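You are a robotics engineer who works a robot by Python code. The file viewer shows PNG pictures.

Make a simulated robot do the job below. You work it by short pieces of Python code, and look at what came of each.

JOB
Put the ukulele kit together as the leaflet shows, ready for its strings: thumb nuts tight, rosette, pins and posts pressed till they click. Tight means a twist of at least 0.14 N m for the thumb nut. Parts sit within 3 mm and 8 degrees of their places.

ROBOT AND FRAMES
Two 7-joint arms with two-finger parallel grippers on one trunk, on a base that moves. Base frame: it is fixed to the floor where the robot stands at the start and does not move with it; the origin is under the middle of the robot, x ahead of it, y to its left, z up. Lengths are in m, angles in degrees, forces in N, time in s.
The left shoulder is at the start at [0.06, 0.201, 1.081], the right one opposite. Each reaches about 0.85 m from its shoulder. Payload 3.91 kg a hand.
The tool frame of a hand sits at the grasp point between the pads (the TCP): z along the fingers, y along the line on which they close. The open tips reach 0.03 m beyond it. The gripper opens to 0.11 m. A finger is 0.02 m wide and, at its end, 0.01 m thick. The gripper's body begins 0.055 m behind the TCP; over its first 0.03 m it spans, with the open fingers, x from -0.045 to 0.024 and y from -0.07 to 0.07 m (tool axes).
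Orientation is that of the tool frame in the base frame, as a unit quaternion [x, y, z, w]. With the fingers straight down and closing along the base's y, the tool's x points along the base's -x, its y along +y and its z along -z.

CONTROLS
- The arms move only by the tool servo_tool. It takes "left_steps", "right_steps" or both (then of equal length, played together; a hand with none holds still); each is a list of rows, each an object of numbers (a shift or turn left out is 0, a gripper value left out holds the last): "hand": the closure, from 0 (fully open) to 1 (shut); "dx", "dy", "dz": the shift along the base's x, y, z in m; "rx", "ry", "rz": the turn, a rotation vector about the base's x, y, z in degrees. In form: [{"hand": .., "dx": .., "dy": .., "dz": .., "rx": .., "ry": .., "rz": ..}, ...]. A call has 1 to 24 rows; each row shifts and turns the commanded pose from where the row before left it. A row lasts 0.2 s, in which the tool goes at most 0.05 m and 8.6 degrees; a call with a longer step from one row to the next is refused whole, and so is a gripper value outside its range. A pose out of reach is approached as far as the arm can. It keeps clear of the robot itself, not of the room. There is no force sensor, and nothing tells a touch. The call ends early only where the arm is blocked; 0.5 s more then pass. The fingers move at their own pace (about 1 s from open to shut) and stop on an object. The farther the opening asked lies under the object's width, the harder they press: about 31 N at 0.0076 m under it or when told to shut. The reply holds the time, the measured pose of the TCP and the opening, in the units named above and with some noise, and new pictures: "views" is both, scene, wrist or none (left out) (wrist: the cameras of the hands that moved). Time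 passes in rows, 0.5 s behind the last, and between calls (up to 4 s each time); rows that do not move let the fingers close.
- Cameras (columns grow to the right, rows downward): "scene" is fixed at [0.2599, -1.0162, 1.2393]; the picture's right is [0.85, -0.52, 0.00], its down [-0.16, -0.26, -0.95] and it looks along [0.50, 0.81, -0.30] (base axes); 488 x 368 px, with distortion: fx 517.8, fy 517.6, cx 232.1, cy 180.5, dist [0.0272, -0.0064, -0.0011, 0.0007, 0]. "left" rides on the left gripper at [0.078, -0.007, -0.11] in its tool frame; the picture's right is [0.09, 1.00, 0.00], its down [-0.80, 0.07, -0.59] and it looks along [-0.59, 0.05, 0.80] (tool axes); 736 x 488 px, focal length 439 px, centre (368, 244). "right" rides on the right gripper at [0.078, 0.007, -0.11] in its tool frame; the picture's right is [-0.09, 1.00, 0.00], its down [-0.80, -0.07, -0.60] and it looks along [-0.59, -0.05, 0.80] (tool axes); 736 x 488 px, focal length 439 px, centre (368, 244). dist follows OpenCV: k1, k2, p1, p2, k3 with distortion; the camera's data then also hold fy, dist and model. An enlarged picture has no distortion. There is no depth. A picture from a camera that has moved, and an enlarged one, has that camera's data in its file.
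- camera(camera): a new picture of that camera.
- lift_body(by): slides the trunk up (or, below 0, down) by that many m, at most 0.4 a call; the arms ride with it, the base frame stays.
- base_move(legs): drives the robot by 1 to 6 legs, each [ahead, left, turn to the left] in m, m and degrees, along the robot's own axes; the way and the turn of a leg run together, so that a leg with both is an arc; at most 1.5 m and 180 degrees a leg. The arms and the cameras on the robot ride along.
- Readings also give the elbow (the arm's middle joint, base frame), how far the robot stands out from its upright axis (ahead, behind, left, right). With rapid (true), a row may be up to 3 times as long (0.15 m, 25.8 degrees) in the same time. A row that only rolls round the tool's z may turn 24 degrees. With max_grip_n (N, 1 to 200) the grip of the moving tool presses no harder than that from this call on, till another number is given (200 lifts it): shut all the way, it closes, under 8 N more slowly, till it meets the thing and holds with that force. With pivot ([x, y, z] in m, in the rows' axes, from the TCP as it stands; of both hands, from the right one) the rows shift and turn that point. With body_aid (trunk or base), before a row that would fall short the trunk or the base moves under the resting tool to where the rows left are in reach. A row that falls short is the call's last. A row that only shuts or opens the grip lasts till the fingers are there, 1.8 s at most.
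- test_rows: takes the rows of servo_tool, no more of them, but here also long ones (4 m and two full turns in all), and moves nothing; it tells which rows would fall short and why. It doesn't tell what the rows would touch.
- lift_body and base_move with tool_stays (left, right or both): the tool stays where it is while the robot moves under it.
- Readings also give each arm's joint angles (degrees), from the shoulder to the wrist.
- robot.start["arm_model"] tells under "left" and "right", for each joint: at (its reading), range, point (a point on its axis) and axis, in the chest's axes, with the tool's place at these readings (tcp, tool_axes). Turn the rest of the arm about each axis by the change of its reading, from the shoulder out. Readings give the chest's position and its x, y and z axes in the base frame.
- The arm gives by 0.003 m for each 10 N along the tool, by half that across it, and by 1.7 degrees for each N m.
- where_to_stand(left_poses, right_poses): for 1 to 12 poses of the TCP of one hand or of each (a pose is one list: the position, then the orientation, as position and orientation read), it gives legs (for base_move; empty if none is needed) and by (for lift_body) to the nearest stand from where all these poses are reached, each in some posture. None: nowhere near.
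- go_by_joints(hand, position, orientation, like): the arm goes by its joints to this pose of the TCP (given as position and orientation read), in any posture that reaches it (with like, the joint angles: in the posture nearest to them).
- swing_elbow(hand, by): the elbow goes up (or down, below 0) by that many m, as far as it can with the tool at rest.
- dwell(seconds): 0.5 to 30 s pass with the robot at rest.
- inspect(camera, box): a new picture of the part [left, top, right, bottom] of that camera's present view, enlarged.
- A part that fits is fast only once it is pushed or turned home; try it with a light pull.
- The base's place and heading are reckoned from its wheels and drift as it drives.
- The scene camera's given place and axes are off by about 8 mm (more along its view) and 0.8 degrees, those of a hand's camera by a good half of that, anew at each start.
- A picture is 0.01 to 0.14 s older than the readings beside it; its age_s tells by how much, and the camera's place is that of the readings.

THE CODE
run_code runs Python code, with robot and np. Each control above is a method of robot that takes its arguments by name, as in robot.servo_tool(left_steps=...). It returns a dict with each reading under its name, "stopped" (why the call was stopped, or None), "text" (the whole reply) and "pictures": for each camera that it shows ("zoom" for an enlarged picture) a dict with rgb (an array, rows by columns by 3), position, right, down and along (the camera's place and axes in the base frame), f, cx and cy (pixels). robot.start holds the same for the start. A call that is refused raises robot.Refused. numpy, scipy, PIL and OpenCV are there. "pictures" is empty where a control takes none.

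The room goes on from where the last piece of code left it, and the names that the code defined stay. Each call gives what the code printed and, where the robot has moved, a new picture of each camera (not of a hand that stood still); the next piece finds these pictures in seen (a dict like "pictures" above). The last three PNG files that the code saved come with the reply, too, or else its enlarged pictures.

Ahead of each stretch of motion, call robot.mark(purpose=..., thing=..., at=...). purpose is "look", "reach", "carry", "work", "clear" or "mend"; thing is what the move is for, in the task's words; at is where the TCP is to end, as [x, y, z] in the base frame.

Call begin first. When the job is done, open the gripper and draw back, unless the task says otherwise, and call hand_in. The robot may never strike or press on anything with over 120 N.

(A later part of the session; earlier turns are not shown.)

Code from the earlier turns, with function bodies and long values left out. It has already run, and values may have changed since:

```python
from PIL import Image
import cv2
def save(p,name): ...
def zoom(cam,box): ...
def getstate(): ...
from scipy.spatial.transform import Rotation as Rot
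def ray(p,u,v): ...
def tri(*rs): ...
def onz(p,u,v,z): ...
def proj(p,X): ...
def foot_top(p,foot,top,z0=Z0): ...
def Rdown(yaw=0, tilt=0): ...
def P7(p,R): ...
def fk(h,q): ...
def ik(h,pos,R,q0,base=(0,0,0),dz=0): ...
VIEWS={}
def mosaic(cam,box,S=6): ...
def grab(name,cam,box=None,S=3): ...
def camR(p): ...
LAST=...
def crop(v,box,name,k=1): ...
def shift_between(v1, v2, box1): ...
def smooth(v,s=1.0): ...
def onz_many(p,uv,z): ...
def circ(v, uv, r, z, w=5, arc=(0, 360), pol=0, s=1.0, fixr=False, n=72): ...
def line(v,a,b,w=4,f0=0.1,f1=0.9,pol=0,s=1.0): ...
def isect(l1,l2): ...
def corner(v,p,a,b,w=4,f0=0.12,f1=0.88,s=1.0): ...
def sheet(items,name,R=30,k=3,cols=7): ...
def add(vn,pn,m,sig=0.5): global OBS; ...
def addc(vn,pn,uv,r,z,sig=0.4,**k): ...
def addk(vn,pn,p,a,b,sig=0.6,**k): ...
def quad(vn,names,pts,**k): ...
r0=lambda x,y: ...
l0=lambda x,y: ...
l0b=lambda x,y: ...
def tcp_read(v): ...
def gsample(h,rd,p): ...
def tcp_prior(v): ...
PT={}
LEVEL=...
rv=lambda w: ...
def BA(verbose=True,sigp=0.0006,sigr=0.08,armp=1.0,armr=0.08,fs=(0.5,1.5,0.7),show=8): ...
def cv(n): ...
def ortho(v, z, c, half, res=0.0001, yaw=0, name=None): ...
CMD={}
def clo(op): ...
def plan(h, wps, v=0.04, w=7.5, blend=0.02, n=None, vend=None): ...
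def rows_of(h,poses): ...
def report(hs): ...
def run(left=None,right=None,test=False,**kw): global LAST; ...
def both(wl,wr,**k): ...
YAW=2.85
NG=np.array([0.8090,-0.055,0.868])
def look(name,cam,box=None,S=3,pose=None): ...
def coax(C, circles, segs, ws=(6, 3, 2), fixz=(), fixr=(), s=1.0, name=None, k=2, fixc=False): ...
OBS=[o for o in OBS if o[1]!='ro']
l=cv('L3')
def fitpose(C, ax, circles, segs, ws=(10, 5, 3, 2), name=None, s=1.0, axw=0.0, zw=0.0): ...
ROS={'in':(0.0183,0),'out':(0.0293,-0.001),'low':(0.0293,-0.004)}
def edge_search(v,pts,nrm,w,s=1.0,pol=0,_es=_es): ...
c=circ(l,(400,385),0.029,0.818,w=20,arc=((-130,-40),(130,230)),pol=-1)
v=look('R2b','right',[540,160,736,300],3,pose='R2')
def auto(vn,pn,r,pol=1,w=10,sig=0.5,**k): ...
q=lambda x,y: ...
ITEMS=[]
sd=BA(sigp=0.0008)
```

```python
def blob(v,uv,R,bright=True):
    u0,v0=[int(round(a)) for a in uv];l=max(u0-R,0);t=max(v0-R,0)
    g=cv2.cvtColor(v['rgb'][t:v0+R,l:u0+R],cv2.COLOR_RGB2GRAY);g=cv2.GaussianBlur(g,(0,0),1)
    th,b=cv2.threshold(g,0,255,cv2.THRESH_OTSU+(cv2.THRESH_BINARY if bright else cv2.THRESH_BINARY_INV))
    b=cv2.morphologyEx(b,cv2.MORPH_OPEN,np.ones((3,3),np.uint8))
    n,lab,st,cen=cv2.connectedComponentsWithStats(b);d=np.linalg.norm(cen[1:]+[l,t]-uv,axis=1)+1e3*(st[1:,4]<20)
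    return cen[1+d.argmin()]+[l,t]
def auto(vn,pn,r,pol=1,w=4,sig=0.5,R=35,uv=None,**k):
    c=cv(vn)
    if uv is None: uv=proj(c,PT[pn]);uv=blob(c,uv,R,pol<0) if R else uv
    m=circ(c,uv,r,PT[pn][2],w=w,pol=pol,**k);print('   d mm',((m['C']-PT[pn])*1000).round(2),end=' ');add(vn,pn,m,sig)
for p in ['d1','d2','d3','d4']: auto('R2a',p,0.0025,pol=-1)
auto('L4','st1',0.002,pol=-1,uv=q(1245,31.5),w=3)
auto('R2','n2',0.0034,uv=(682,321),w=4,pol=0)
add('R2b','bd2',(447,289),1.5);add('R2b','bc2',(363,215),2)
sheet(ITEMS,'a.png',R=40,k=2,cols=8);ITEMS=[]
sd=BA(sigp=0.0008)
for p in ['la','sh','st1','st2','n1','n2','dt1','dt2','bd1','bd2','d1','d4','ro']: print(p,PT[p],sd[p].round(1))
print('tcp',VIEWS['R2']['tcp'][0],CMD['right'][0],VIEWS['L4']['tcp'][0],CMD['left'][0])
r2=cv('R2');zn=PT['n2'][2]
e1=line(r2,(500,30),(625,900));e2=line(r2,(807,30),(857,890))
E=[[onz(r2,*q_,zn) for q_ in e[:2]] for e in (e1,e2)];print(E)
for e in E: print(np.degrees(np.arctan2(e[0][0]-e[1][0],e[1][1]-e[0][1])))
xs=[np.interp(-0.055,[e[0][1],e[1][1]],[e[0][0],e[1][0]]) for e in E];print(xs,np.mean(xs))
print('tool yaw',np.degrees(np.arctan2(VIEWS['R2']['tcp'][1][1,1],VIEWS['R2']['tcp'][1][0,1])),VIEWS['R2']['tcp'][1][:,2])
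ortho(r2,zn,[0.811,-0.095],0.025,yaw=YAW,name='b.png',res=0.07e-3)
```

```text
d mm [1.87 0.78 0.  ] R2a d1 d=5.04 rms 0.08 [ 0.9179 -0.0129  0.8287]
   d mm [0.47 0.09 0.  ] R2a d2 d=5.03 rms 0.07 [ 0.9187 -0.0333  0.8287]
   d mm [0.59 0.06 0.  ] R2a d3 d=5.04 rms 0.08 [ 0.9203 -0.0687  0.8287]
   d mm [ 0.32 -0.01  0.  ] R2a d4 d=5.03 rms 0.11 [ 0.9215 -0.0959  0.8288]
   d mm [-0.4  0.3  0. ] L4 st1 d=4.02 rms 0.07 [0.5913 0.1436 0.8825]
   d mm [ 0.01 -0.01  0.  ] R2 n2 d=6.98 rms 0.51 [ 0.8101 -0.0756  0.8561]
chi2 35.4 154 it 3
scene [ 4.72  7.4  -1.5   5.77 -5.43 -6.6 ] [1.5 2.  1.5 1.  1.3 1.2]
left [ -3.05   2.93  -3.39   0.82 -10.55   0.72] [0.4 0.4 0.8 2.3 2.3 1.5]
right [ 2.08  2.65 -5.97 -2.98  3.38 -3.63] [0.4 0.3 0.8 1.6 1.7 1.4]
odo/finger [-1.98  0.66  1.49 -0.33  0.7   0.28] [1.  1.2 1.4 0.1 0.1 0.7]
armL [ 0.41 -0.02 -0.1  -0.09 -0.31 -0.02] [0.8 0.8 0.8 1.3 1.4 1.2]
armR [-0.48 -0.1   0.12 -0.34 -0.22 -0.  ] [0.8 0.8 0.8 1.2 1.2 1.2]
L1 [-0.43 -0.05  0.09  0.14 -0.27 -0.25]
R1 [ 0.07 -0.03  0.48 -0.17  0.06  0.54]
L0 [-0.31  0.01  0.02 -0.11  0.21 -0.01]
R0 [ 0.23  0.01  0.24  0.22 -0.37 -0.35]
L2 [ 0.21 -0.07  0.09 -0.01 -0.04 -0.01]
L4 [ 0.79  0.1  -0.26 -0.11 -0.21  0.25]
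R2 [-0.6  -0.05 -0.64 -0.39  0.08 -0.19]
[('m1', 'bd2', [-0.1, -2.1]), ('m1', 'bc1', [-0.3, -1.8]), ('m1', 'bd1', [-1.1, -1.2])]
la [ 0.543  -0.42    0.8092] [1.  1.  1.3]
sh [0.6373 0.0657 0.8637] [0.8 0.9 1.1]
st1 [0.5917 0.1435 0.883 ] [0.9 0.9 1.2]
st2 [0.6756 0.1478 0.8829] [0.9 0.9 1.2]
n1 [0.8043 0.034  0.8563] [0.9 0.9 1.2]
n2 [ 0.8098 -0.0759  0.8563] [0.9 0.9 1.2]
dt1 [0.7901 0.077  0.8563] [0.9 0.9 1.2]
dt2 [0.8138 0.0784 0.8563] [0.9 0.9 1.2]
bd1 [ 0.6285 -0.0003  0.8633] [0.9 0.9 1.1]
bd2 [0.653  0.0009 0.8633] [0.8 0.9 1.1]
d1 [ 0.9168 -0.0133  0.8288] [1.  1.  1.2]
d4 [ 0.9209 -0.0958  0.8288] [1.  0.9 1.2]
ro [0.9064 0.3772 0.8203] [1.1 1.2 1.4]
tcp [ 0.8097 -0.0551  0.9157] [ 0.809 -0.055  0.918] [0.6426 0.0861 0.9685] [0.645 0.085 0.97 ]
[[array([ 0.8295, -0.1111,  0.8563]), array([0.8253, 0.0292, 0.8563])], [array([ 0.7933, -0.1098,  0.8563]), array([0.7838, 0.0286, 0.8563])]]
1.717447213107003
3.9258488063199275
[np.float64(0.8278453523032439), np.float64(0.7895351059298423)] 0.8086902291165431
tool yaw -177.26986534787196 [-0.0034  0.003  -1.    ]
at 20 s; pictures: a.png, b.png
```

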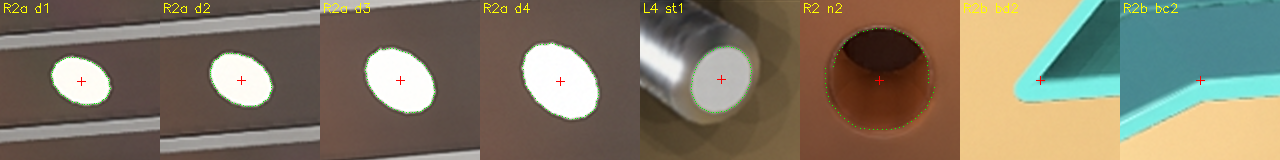

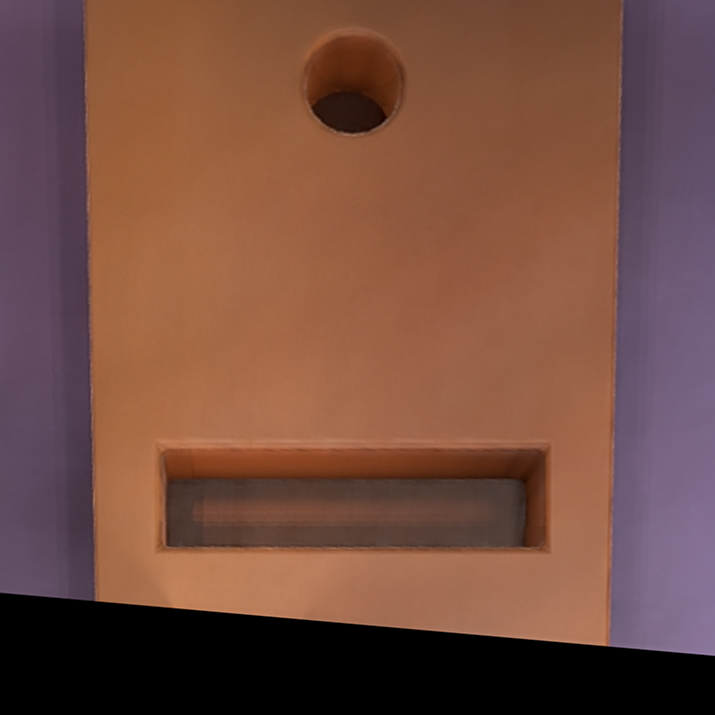

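```python
def hold(pl,op,n=0): return pl+[(pl[-1][0],pl[-1][1],pl[-1][2])]*n+[(pl[-1][0],pl[-1][1],clo(op))]
def here(h): return [tuple(CMD[h])]
tg=CMD['right'][0]+np.array([0.8087,-0.055,0.868])-VIEWS['R2']['tcp'][0]
Rn=Rot.from_rotvec(np.radians([-0.1,-0.12,0.08]))*CMD['right'][1]
robot.mark(purpose='reach',thing='neck',at=tg.tolist())
run(right=hold(plan('right',[(tg,Rn,0.056)],v=0.02),0,1))
v=look('R3','right',[180,0,560,320],3);save(v,'a.png')
v=look('S3','scene',[170,170,290,250],6);save(v,'b.png')
```

```text
t 22.4 right [0.8081, -0.0552, 0.8677] read-cmd mm [ 0.1 -0.3 -2.6] deg [ 0.18  0.04 -0.17] open 0.0381 q [-2.9, 66.0, 22.0, 68.7, -46.3, 61.9, -51.8]
at 22 s; pictures: scene, right, a.png, b.png
```

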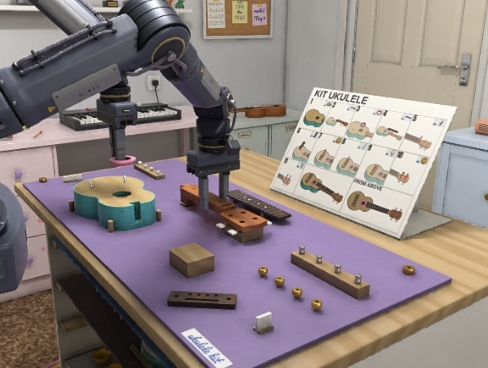

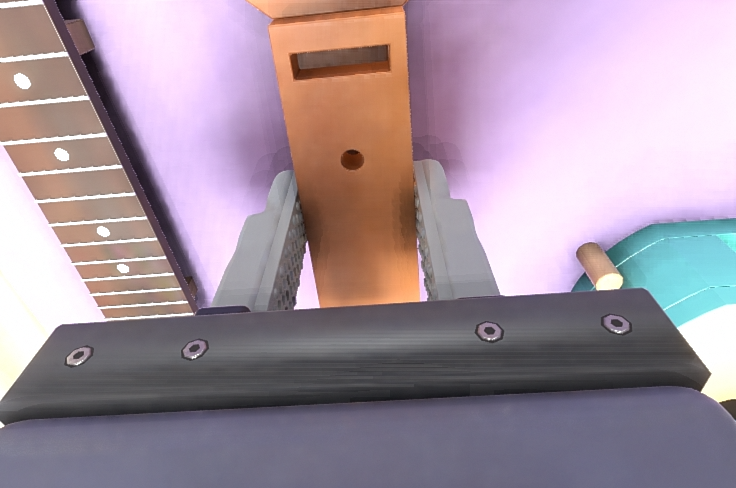

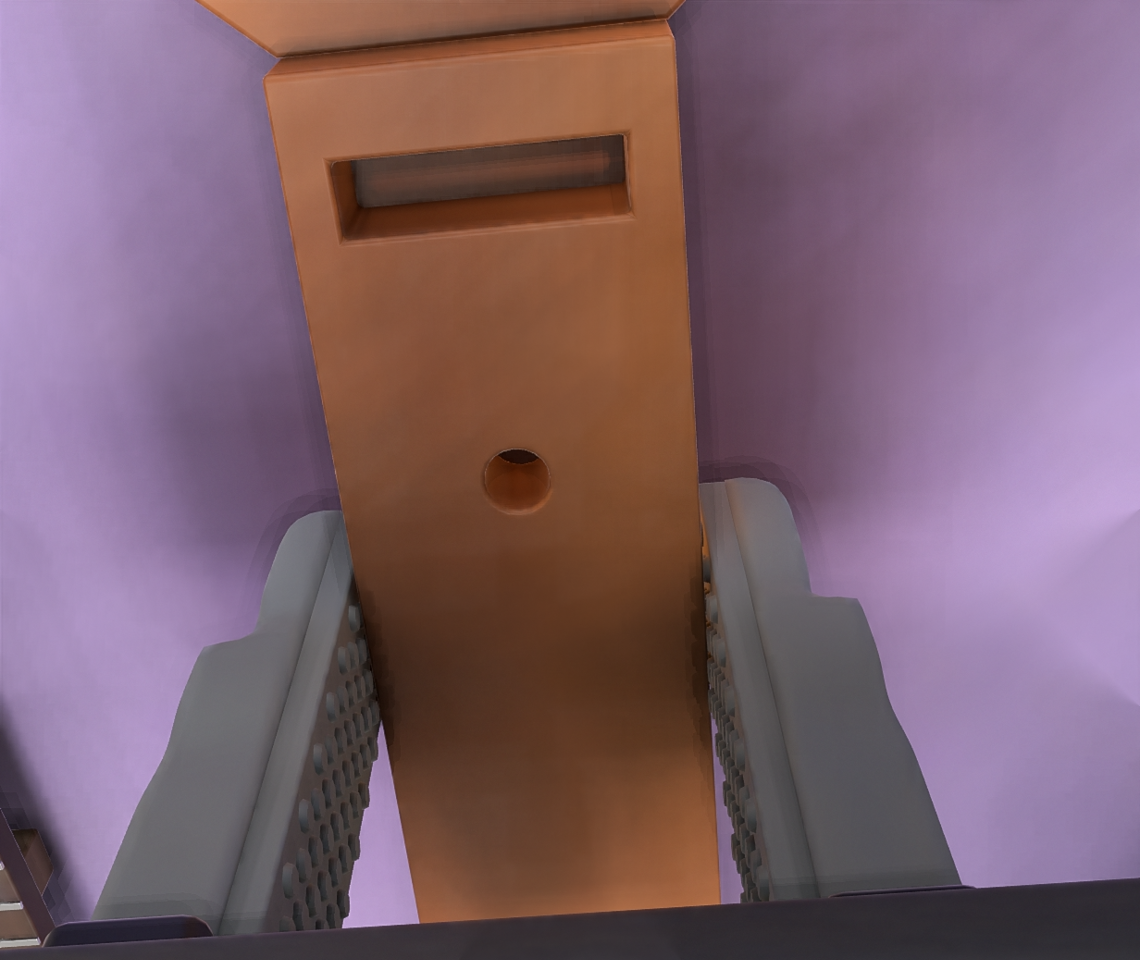

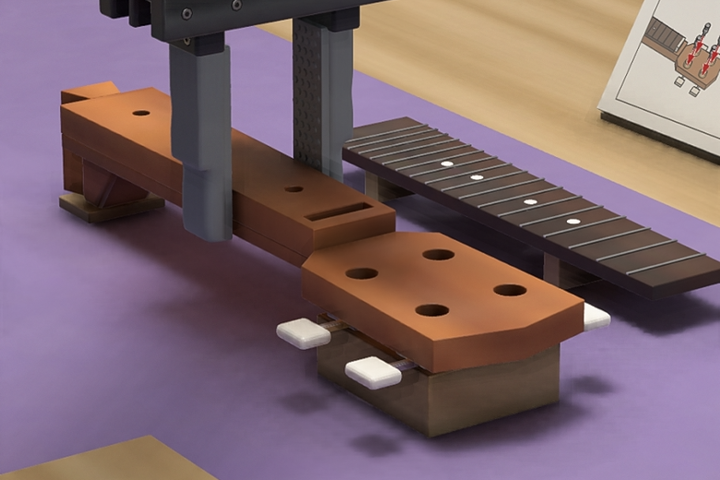

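```python
def rigid(model,obs,R0=None,t0=None,sig=(50,50,50,100,100,100),verbose=True,c=None):
    # obs [(view,name,uv,sigma)]; X=R(model-c)+c+t ; sig prior mm, mrad
    c=np.mean([model[o[1]] for o in obs],0) if c is None else c
    R0=np.eye(3) if R0 is None else R0;t0=np.zeros(3) if t0 is None else np.array(t0)
    def T(x): 
        R=rv(x[3:])@R0;return lambda X:(np.asarray(X)-c)@R.T+c+t0+x[:3]*1e-3
    def f(x):
        g=T(x);return np.concatenate([(proj(v,g(model[n]))-uv)/s for v,n,uv,s in obs]+[x/np.array(sig)])
    x=np.zeros(6)
    for it in range(8):
        r=f(x);J=np.stack([(f(x+np.eye(6)[i]*1e-3)-r)/1e-3 for i in range(6)],1);x-=np.linalg.lstsq(J,r,rcond=None)[0]
    R=rv(x[3:])@R0
    if verbose: print('shift mm',(t0*1000+x[:3]).round(2),'rot deg',np.degrees(Rot.from_matrix(R).as_rotvec()).round(2),'sd',np.sqrt(np.diag(np.linalg.inv(J.T@J))).round(2),[(o[1],(e*o[3]).round(1).tolist()) for o,e in zip(obs,f(x)[:-6].reshape(-1,2))])
    return T(x),R
NECK={p:PT[p].copy() for p in ['n1','n2','h1','h2','h3','h4','dt1','dt2','nk1','nk2']}
NR={'n1':0.0033,'n2':0.0033,'h1':0.0056,'h2':0.0056,'h3':0.0056,'h4':0.0056}
def holeobs(v,pts,rad,R=20,pol=1,sig=0.3):
    out=[]
    for n,X in pts.items():
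        uv=proj(v,X);uv=blob(v,uv,R,pol<0) if R else uv;m=circ(v,uv,rad[n],X[2],w=3,pol=pol);out.append((v,n,m['uv'],sig));ITEMS.append((v['name']+n,v,m))
    return out
s=cv('S3');ob=holeobs(s,{n:NECK[n] for n in NR},NR);ITEMS=[]
g,Rg=rigid(NECK,ob,sig=(5,5,0.1,1,1,50))
for p in ['d1','d2','d3','d4']: pass
v=look('R3a','right',[0,60,160,290],3,pose='R3')
for p in ['d1','d2','d3','d4']: auto('R3a',p,0.0025,pol=-1)
sd=BA(sigp=0.0008,show=3);ITEMS=[]
r3=cv('R3');print(r3['tcp'][0],CMD['right'][0]);zn=PT['n2'][2]
e1=line(r3,(268,100),(415,900));e2=line(r3,(678,60),(720,890))
E=[[onz(r3,*q_,zn) for q_ in e[:2]] for e in (e1,e2)]
print([np.degrees(np.arctan2(e[0][0]-e[1][0],e[1][1]-e[0][1])) for e in E],[np.interp(-0.055,[e[0][1],e[1][1]],[e[0][0],e[1][0]]) for e in E])
print(circ(r3,(517,481),0.0034,zn,w=4)['C'],g(NECK['n2']),g(NECK['dt1']),g(NECK['dt2']))
l4=cv('L4');ortho(l4,PT['bd1'][2],(PT['bd1']+PT['bd2'])/2-[0,0.006,0],(0.035,0.02),yaw=YAW,name='a.png',res=0.05e-3)
print(PT['bd1'],PT['bd2'],PT['sh'],PT['st1'],PT['st2'])
```

```text
shift mm [-0.38  1.66  0.12] rot deg [ 0.23 -0.    0.31] sd [0.16 0.25 0.1  0.56 0.96 0.72] [('n1', [-1.4, -2.3]), ('n2', [3.8, 7.0]), ('h1', [-0.5, -1.2]), ('h2', [-0.8, -1.2]), ('h3', [-0.3, -0.9]), ('h4', [-0.6, -1.0])]
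   d mm [ 0.21 -0.12  0.  ] R3a d1 d=5.02 rms 0.09 [ 0.917  -0.0134  0.8288]
   d mm [ 0.2  -0.17  0.  ] R3a d2 d=5.00 rms 0.09 [ 0.918  -0.0338  0.8288]
   d mm [ 0.17 -0.22  0.  ] R3a d3 d=5.01 rms 0.13 [ 0.9197 -0.069   0.8288]
   d mm [ 0.12 -0.23  0.  ] R3a d4 d=5.00 rms 0.10 [ 0.921  -0.096   0.8288]
chi2 35.6 162 it 3
scene [ 4.68  7.61 -1.54  5.77 -5.43 -6.72] [1.5 1.9 1.5 0.9 1.2 1.2]
left [ -3.07   2.94  -3.36   0.87 -10.52   0.79] [0.4 0.4 0.8 2.3 2.3 1.5]
right [ 2.18  2.8  -5.93 -2.83  3.18 -3.69] [0.4 0.3 0.8 1.6 1.6 1.3]
odo/finger [-1.9   0.65  1.48 -0.33  0.69  0.27] [1.  1.2 1.4 0.1 0.1 0.7]
armL [ 0.42 -0.06 -0.1  -0.08 -0.31 -0.07] [0.8 0.8 0.8 1.3 1.4 1.2]
armR [-0.49 -0.06  0.12 -0.4  -0.28 -0.07] [0.8 0.8 0.8 1.2 1.2 1.2]
L4 [ 0.79  0.08 -0.24 -0.11 -0.21  0.24]
R2 [-0.56 -0.09 -0.61 -0.27  0.09 -0.32]
R3 [-0.11  0.12 -0.06 -0.18  0.02  0.22]
[('m1', 'bd2', [-0.1, -2.1]), ('m1', 'bc1', [-0.3, -1.8]), ('m1', 'bd1', [-1.1, -1.2])]
[ 0.8078 -0.0548  0.8678] [ 0.808  -0.0549  0.8703]
[np.float64(1.883479548670966), np.float64(4.096988119041617)] [np.float64(0.8269149443247399), np.float64(0.7887095902004698)]
[ 0.809  -0.0756  0.8564] [ 0.8092 -0.0742  0.8566] [0.7887 0.0786 0.8572] [0.8124 0.08   0.8572]
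[ 0.6286 -0.0004  0.8633] [0.653  0.0008 0.8634] [0.6373 0.0657 0.8637] [0.5917 0.1434 0.883 ] [0.6757 0.1477 0.8829]
at 22 s; pictures: a.png
```

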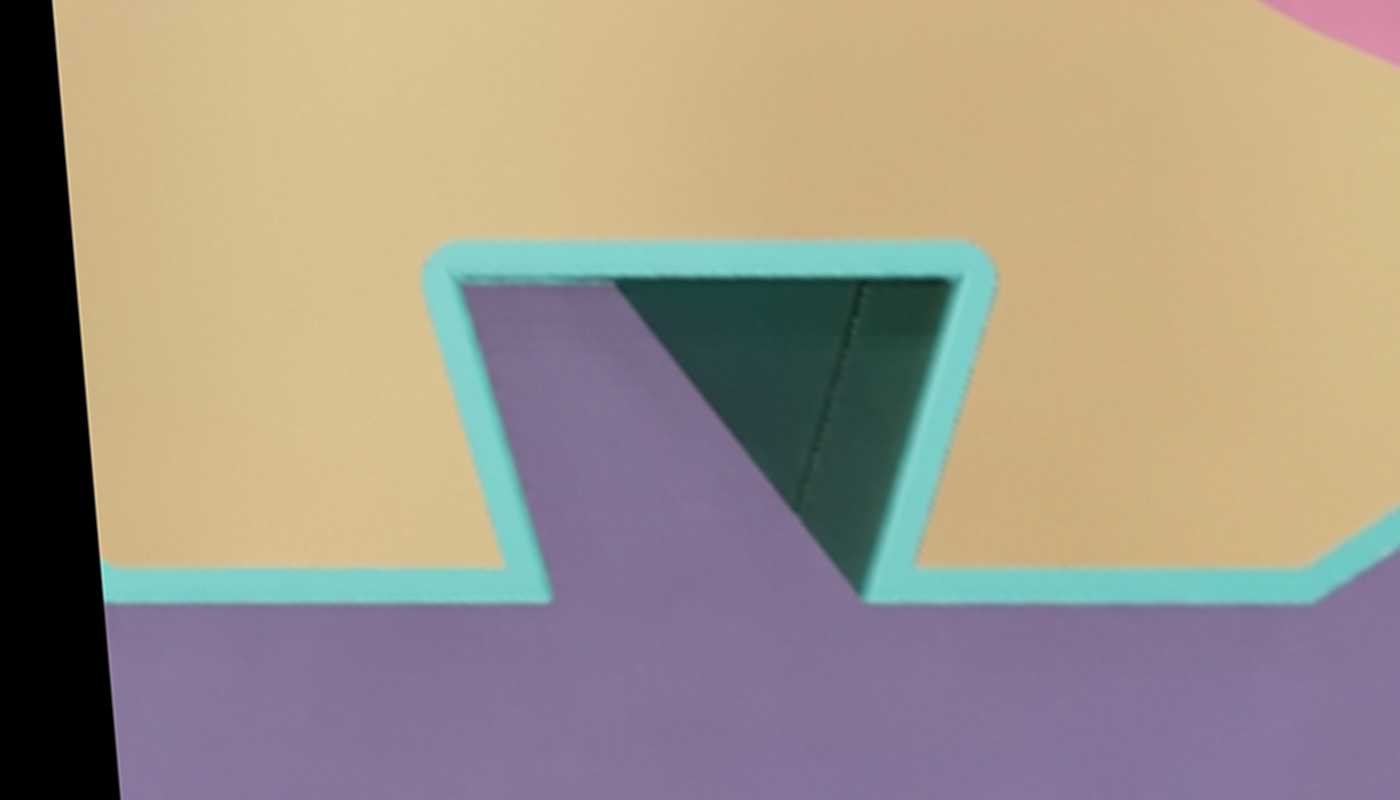

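```python
def apply_fix(h,P,Pd,rot=(0,0,0)):
    # new command so that held point P (world, now) goes to Pd with rotation rot (deg) ; uses commanded pose as lever
    dR=Rot.from_rotvec(np.radians(rot));return np.array(Pd)+dR.apply(CMD[h][0]-np.array(P)),dR*CMD[h][1]
TEN=np.array([0.8007,0.0777,0.8564]);SLOT=np.array([0.64094,-0.0004,0.8635])
p,R=apply_fix('right',TEN,SLOT+[0,0,0.047],(0,0,-0.14));print(p)
robot.mark(purpose='carry',thing='neck',at=(p-[0,0,0.047]).tolist())
c0=CMD['right'][0]
run(right=plan('right',[(c0+[0,-0.002,0.035],None,None),([0.77,-0.11,0.932],R,None),([p[0]+0.015,p[1]-0.002,0.932],R,None),(p,R,None)],v=0.028,blend=0.02))
v=look('S4','scene',[80,160,240,260],6);save(v,'a.png')
v=look('L5','left',[20,0,240,200],5);save(v,'b.png')
```

```text
[ 0.6479 -0.133   0.9244]
t 24.9 right [0.6479, -0.1338, 0.9222] read-cmd mm [-0.  -0.8 -2.2] deg [ 0.18  0.04 -0.03] open 0.0381 q [6.1, 37.2, 23.9, 111.6, -46.6, 49.7, -43.0]
at 25 s; pictures: scene, right, a.png, b.png
```

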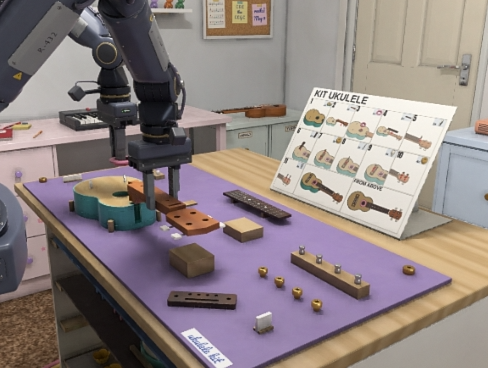

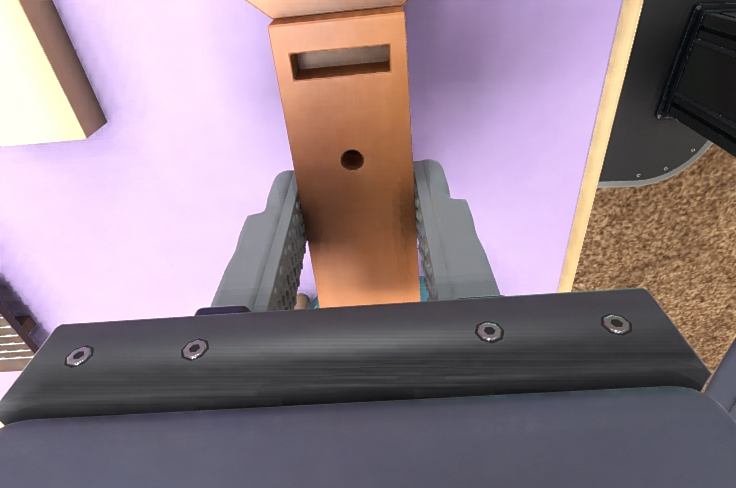

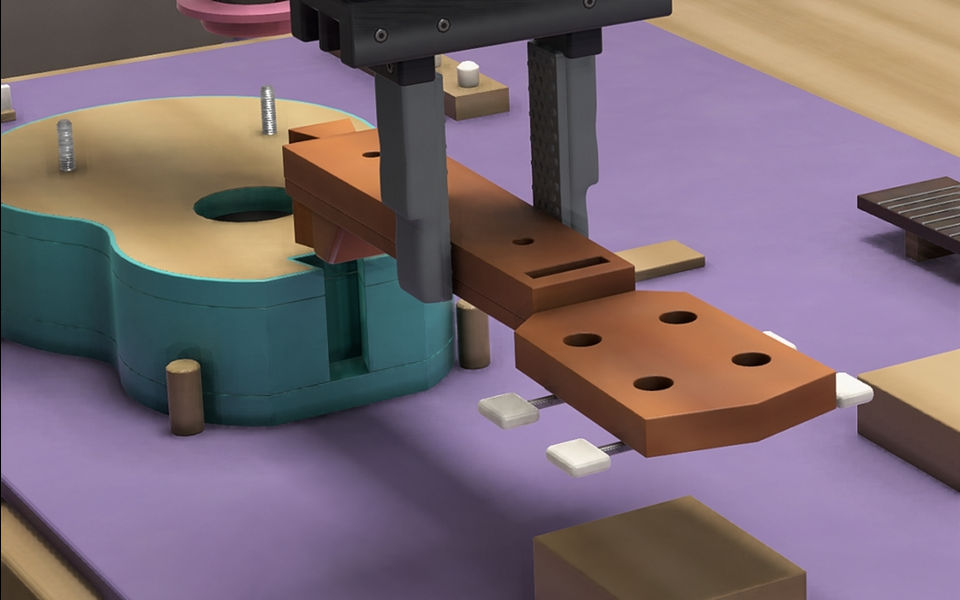

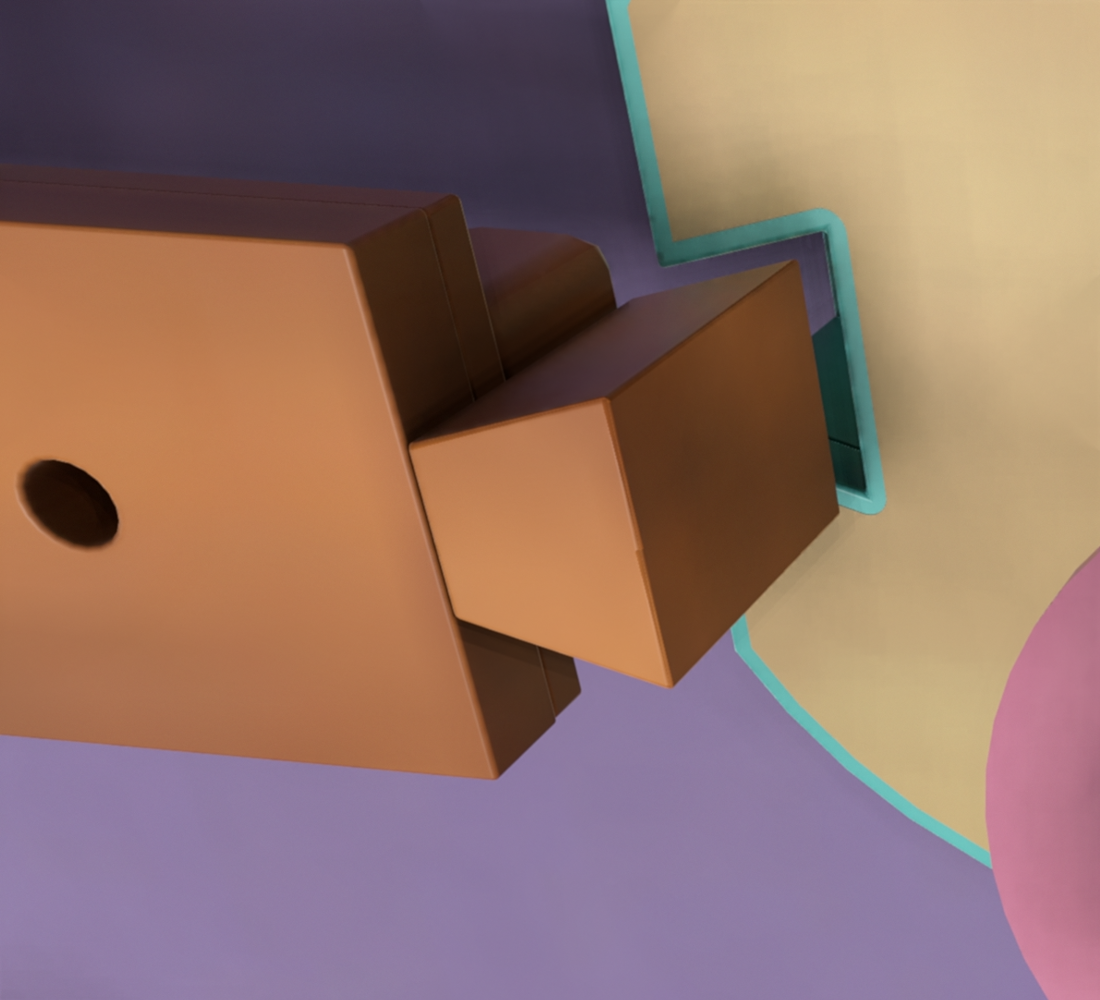

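```python
VIEWS['L5']['tcp']=VIEWS['L4']['tcp'];VIEWS['L5']['pose']='L4'
l=cv('L5');s=cv('S4');l4=cv('L4')
a=ortho(l4,0.8634,[0.641,-0.002],0.02,yaw=YAW,res=0.05e-3);b=ortho(l,0.8634,[0.641,-0.002],0.02,yaw=YAW,res=0.05e-3)
m=cv2.matchTemplate(b.astype(np.float32),a[250:400,100:200].astype(np.float32),cv2.TM_CCOEFF_NORMED);print('left cam drift px(0.05mm)',np.array(np.unravel_index(m.argmax(),m.shape))-[250,100],m.max())
Image.fromarray(np.hstack([a,b])).save('a.png')
k=lambda v,p,a,b,**kw:corner(v,p,a,b,**kw)['uv']
t1=k(l,(609,398),(412,444),(672,687));t2=k(l,(672,687),(609,398),(455,617),f0=0.08,f1=0.4)
b1=k(l,(797,260),(632,300),(839,513),f0=0.3);b2=k(l,(839,513),(797,260),(672,687),f1=0.5)
print(t1,t2,b1,b2)
ob=[(l,'dt1',t1,2),(l,'dt2',t2,2),(l,'nk1',k(l,(349,245),(0,222),(497,779)),2),(l,'nk2',k(l,(497,779),(349,245),(0,735)),2),(l,'n1',circ(l,(68,503),0.0034,0.9105,w=6)['uv'],2)]
for n,uv in zip(['n2','h1','h2','h3','h4'],[(523,241),(582,340),(678,317),(653,383),(751,359)]): ob.append((s,n,circ(s,uv,NR[n],NECK[n][2]+0.054,w=3,pol=1)['uv'],0.4))
ob.append((s,'dt1',np.array([289,129.5]),1));ob.append((s,'nk1',np.array([282.5,145]),1))
g,Rg=rigid(NECK,ob,t0=[-0.161,-0.078,0.054])
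print('tenon top',g(NECK['dt1']),g(NECK['dt2']),(g(NECK['dt1'])+g(NECK['dt2']))/2)
print('bottom tri',tri(ray(l,*b1),ray(s,295,243)))
for zz in [0.867,0.868,0.869]: B1=onz(l,*b1,zz);B2=onz(l,*b2,zz);print(zz,(B1+B2)/2,np.linalg.norm(B1-B2))
T1=onz(l,*t1,g(NECK['dt1'])[2]);T2=onz(l,*t2,g(NECK['dt2'])[2]);print((T1+T2)/2,np.linalg.norm(T1-T2))
crop(s,[260,100,420,290],'b.png',5)
```

```text
left cam drift px(0.05mm) [-7 -4] 0.9197927
[607.8871 395.7178] [673.8413 690.4325] [798.208  257.4916] [840.0022 511.7278]
shift mm [-160.51  -77.55   55.46] rot deg [-0.04 -0.03  0.12] sd [0.05 0.1  0.09 0.97 3.34 0.65] [('dt1', [0.5, 1.9]), ('dt2', [1.2, 0.0]), ('nk1', [0.7, 0.3]), ('nk2', [-6.2, -2.6]), ('n1', [2.5, 2.1]), ('n2', [0.0, 0.1]), ('h1', [-0.0, -0.1]), ('h2', [-0.0, 0.2]), ('h3', [0.0, -0.1]), ('h4', [0.0, -0.0]), ('dt1', [-1.5, 0.1]), ('nk1', [-1.7, 0.3])]
tenon top [ 0.6294 -0.0005  0.9117] [0.6531 0.0008 0.9117] [0.6413 0.0002 0.9117]
bottom tri (array([ 0.6295, -0.0007,  0.8692]), [0.07, 0.07])
0.867 [ 0.642  -0.0008  0.867 ] 0.02378815989359961
0.868 [ 0.6416 -0.0005  0.868 ] 0.023677907041305044
0.869 [ 0.6413 -0.0001  0.869 ] 0.02356765418901059
[0.6412 0.0001 0.9117] 0.023853940278251346
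at 25 s; pictures: a.png, b.png
```

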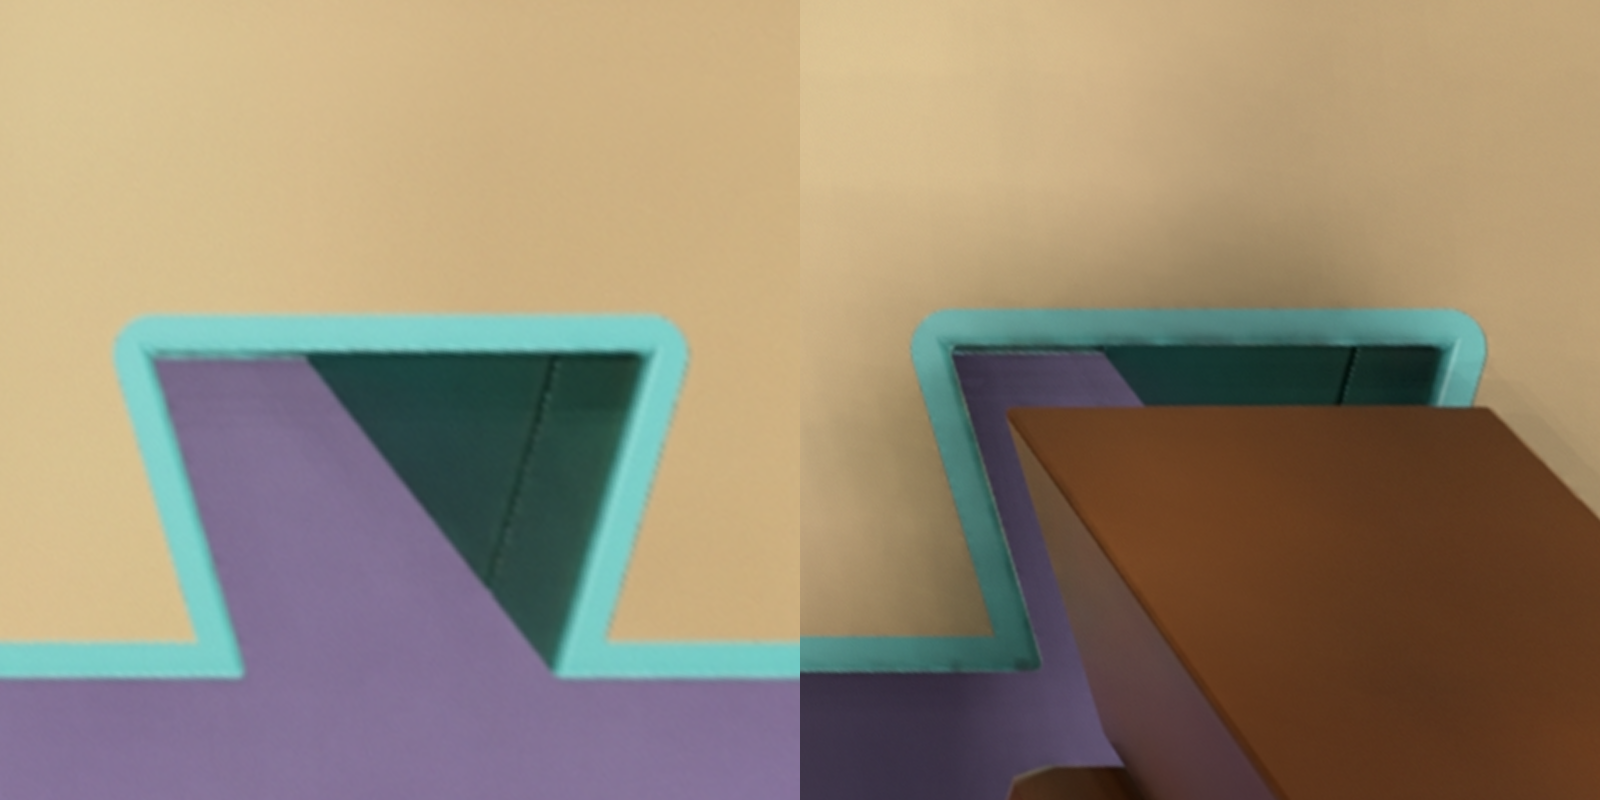

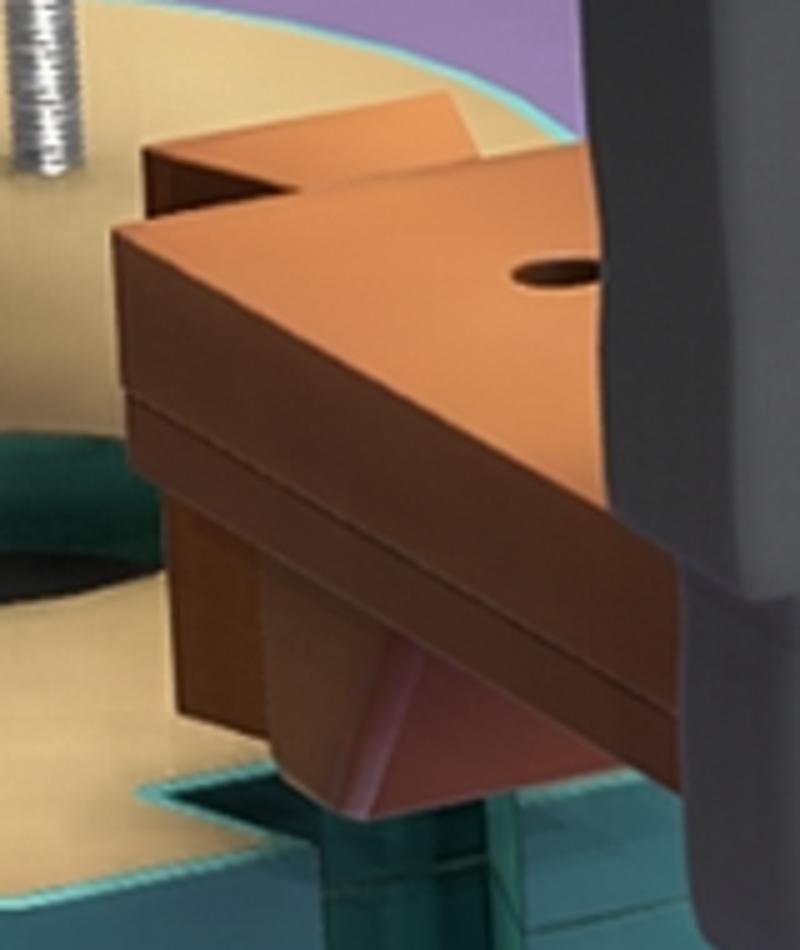

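```python
c0=CMD['right'][0]
robot.mark(purpose='carry',thing='neck',at=(c0+[-0.0005,0,-0.0483]).tolist())
run(right=plan('right',[(c0+[-0.0005,0,-0.002],None,None),(c0+[-0.0005,0,-0.014],None,None)],v=0.005,blend=0))
v=look('L6','left',[90,10,230,150],5,pose='L4');save(v,'b.png')
v=look('S5','scene',[110,170,230,250],6);save(v,'a.png')
s=cv('S5');ob=holeobs(s,{n:g(NECK[n])+[-0.0005,0,-0.014] for n in ['h1','h2','h3','h4']},NR,R=0)
for o in ob: print(o[1],(onz(s,*o[2],g(NECK[o[1]])[2]-0.014)-g(NECK[o[1]]))*1000)
```

```text
t 26.3 right [0.6461, -0.1344, 0.9092] read-cmd mm [-1.3 -1.4 -1.2] deg [ 0.5   0.21 -0.03] open 0.0381 q [6.2, 38.8, 22.8, 112.1, -48.1, 47.5, -42.1]
h1 [  0.8057   1.065  -14.    ]
h2 [ -4.1062   1.881  -14.    ]
h3 [  1.1689   1.679  -14.    ]
h4 [  0.6554  -0.5801 -14.    ]
at 26 s; pictures: scene, right, b.png, a.png
```

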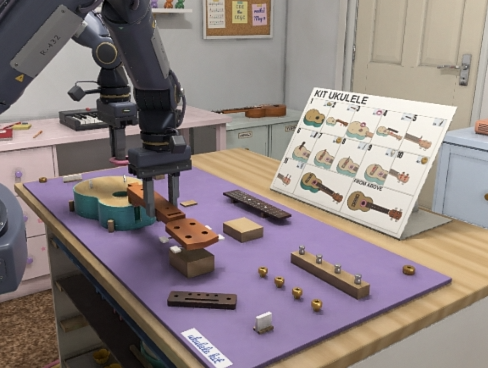

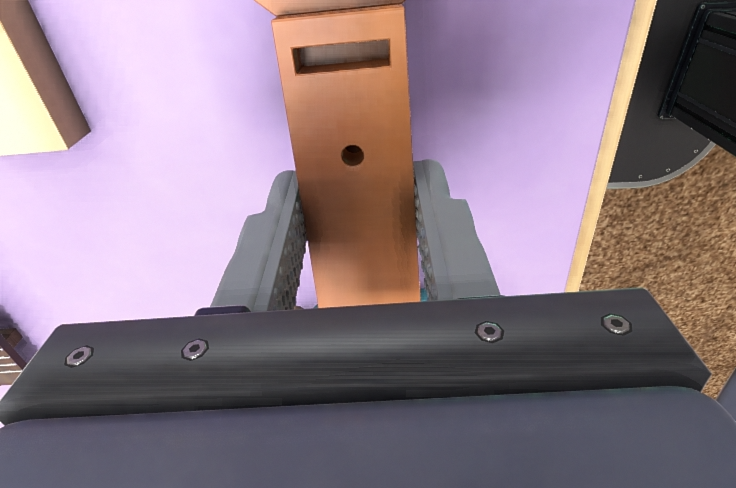

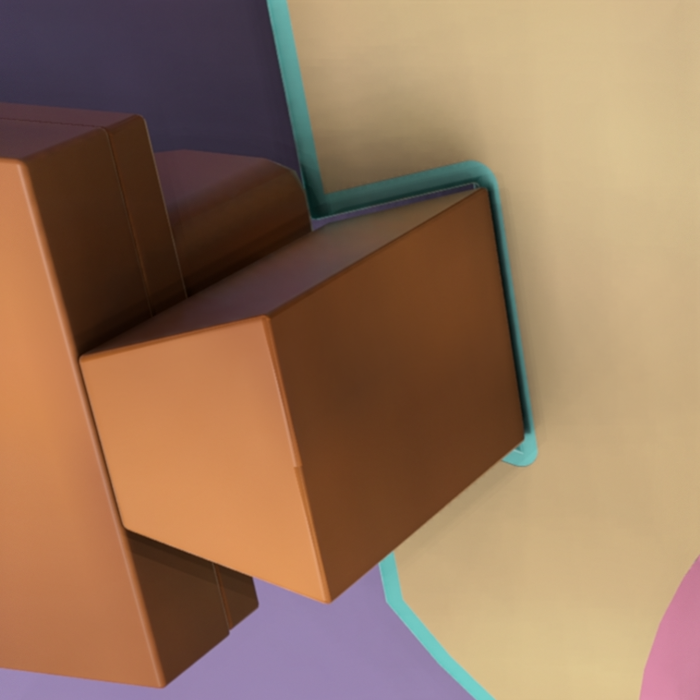

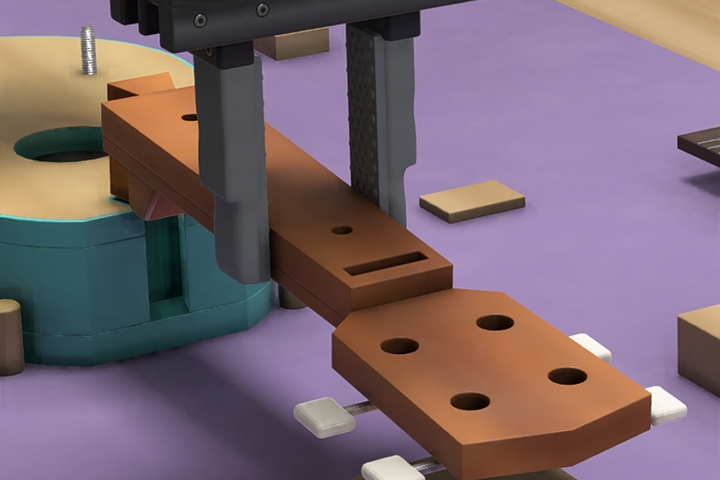

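```python
ITEMS=[]
def bodydrift(l,name=None):
    # offset of this left view against L4 on the body's top, from the binding
    out=[]
    a=ortho(cv('L4'),0.8634,[0.641,-0.002],0.04,yaw=YAW,res=0.05e-3).astype(np.float32);b=ortho(l,0.8634,[0.641,-0.002],0.04,yaw=YAW,res=0.05e-3).astype(np.float32)
    for (x0,y0,x1,y1) in [(500,690,560,780),(1350,960,1500,1060),(300,1010,500,1060)]:
        m=cv2.matchTemplate(b[y0-40:y1+40,x0-40:x1+40,0]-b[y0-40:y1+40,x0-40:x1+40,2],a[y0:y1,x0:x1,0]-a[y0:y1,x0:x1,2],cv2.TM_CCOEFF_NORMED);y,x=np.unravel_index(m.argmax(),m.shape);out.append(((x-40)*0.05,-(y-40)*0.05,round(float(m.max()),2)))
    print('drift a,b mm',out)
v=look('L6','left',[30,0,230,170],6,pose='L4');VIEWS['L6']['tcp']=VIEWS['L4']['tcp'];l=cv('L6');save(v,'b.png')
bodydrift(l)
cvt=lambda x,y:((x/5+90-30)*6,(y/5+10)*6)
t1=k(l,cvt(270,317),cvt(82,355),cvt(329,602));t2=k(l,cvt(329,602),cvt(270,317),cvt(124,528),f0=0.08,f1=0.4)
b1=k(l,cvt(487,186),cvt(315,230),cvt(525,437),f0=0.2);b2=k(l,cvt(525,437),cvt(487,186),cvt(329,602),f1=0.5)
NECK['tb1']=NECK['dt1']-[0,0,0.0425];NECK['tb2']=NECK['dt2']-[0,0,0.0425]
ob=[(l,'dt1',t1,2),(l,'dt2',t2,2),(l,'tb1',b1,3),(l,'tb2',b2,3)]
s=cv('S5')
for n,uv in zip(['n2','h1','h2','h3','h4'],[(342,230),(399,345),(494,322),(470,401),(567,376)]): ob.append((s,n,circ(s,uv,NR[n],NECK[n][2]+0.035,w=3,pol=1)['uv'],0.4))
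ob.append((s,'dt1',np.array([108,84]),1));ob.append((s,'nk1',np.array([102,101.5]),1))
g2,Rg2=rigid(NECK,ob,t0=[-0.161,-0.078,0.044])
print('bottom',g2(NECK['tb1']),g2(NECK['tb2']),'top',g2(NECK['dt1']))
ortho(l,0.8634,[0.641,-0.008],0.022,yaw=YAW,res=0.05e-3,name='a.png')
crop(s,[90,120,230,260],'c.png',6)
```

```text
drift a,b mm [(np.float64(0.0), np.float64(0.4), 0.98), (np.float64(0.05), np.float64(0.35000000000000003), 0.99), (np.float64(-2.0), np.float64(0.4), 0.99)]
shift mm [-161.72  -77.65   43.18] rot deg [ 4.13  0.18 -0.02] sd [0.05 0.11 0.09 0.99 2.77 0.66] [('dt1', [-0.9, 1.7]), ('dt2', [-0.5, -0.5]), ('tb1', [0.2, -0.8]), ('tb2', [2.2, 1.5]), ('n2', [0.2, 0.1]), ('h1', [0.1, 0.0]), ('h2', [0.1, 0.1]), ('h3', [-0.1, -0.2]), ('h4', [-0.2, -0.1]), ('dt1', [-1.0, -0.3]), ('nk1', [-1.7, 1.3])]
bottom [0.6284 0.0014 0.8645] [0.652  0.0027 0.8645] top [ 0.6285 -0.0016  0.9069]
at 26 s; pictures: b.png, a.png, c.png
```

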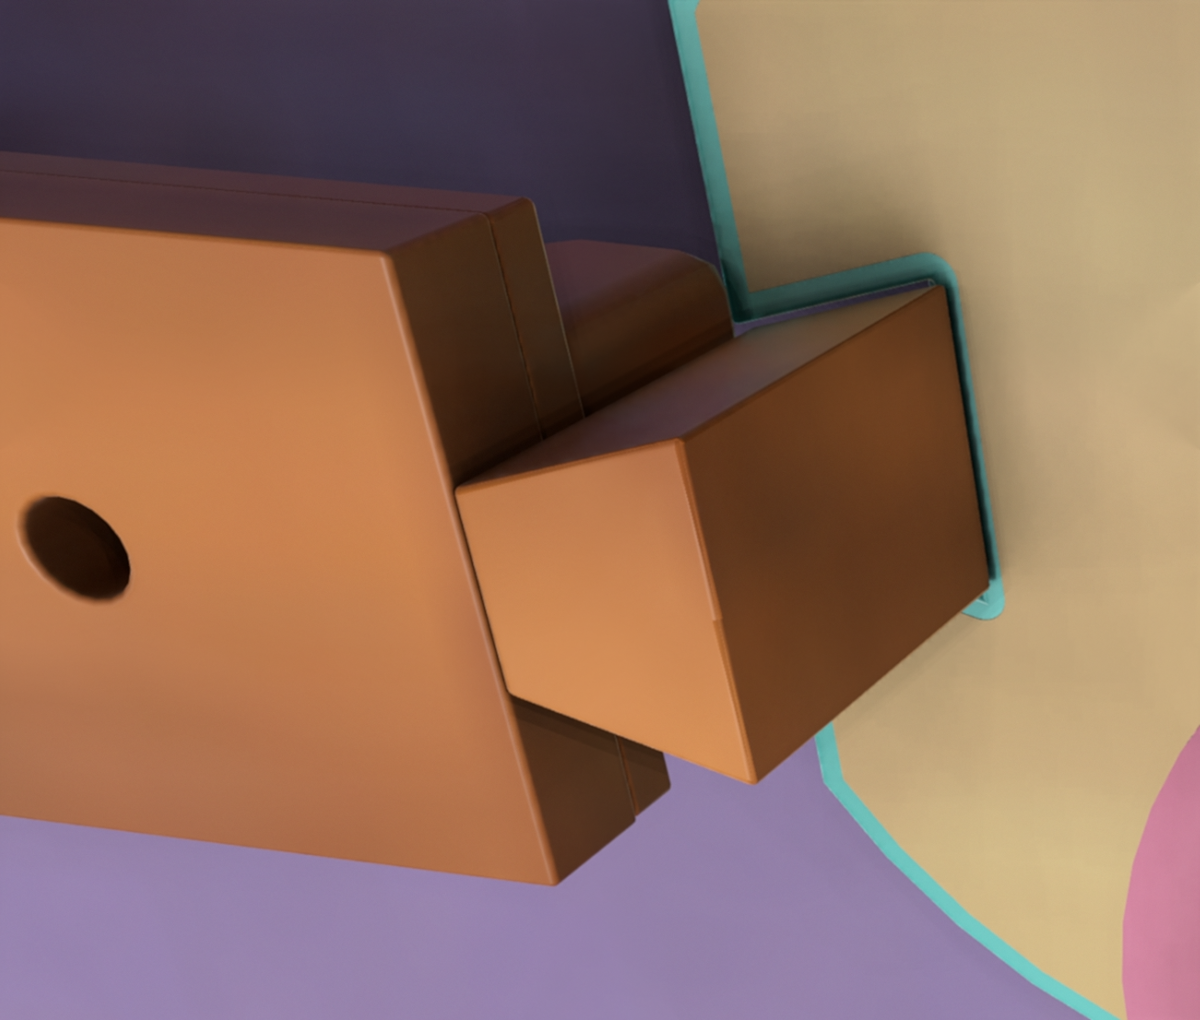

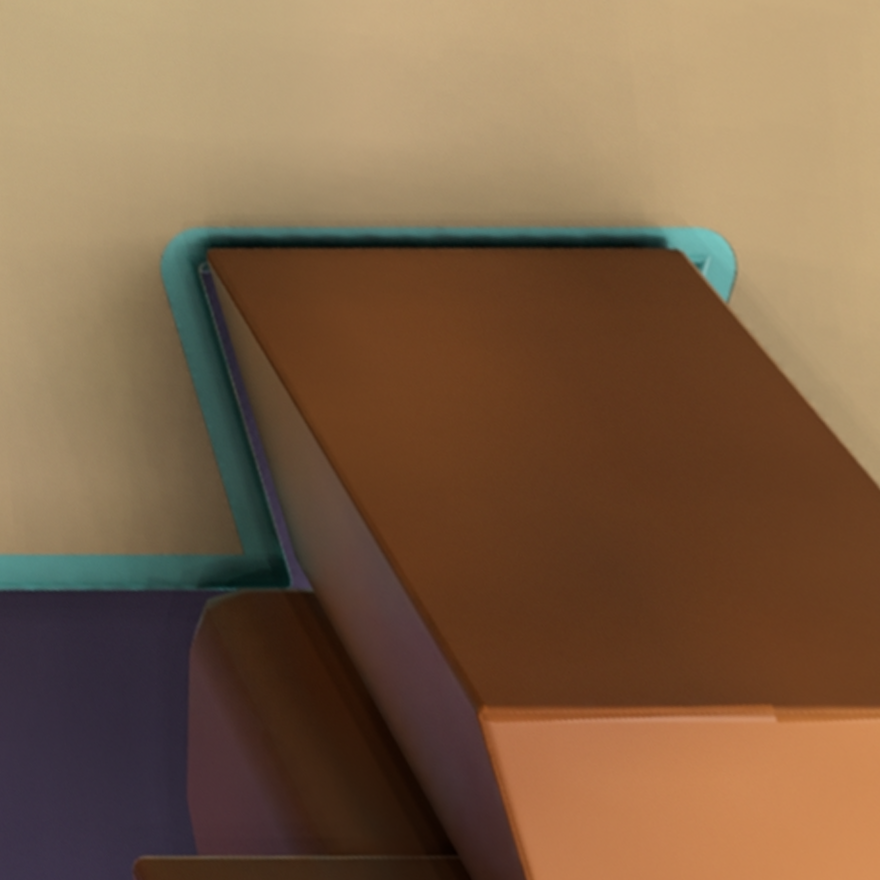

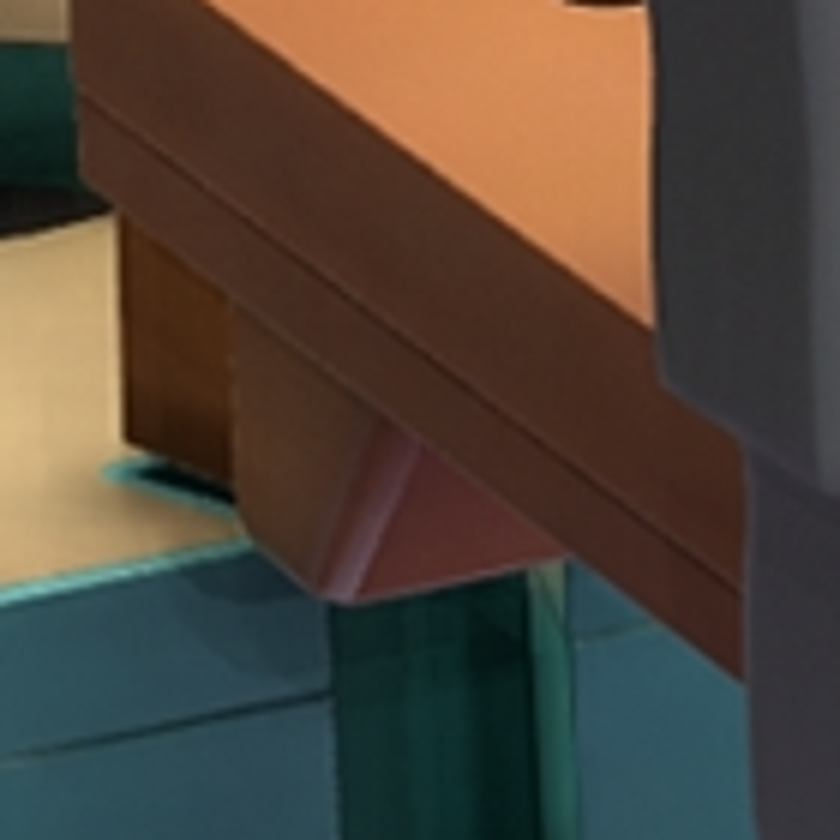

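```python
GP=np.array([0.8087,-0.055,0.847]);print((g2(GP)-g(GP))*1000)
P=(g2(NECK['tb1'])+g2(NECK['tb2']))/2
ax=np.array([np.cos(np.radians(YAW)),np.sin(np.radians(YAW)),0])
p,R=apply_fix('right',P,[0.64085,0.0001,0.8668],-3.9*ax)
print(p-CMD['right'][0])
robot.mark(purpose='mend',thing='neck',at=p.tolist())
run(right=plan('right',[(p,R,None)],v=0.005,w=1.5))
def neckpose(tag,g0):
    v=look('L'+tag,'left',[60,10,230,170],6,pose='L4');v['tcp']=VIEWS['L4']['tcp'];l=cv(v);bodydrift(l)
    s=cv(look('S'+tag,'scene',[120,170,225,260],6))
    return l,s
l,s=neckpose('7',None);save(l,'b.png');save(s,'a.png')
```

```text
[ -1.2894  -0.1321 -14.407 ]
[0.0005 0.0014 0.0114]
t 27.9 right [0.6472, -0.1299, 0.9214] read-cmd mm [-0.7  1.7 -0.4] deg [0.27 0.22 0.04] open 0.0381 q [2.4, 38.3, 22.0, 111.2, -49.0, 51.8, -39.4]
drift a,b mm [(np.float64(-0.35000000000000003), np.float64(0.2), 0.99), (np.float64(-0.4), np.float64(0.25), 0.99), (np.float64(-1.25), np.float64(0.25), 0.99)]
at 28 s; pictures: scene, right, b.png, a.png
```

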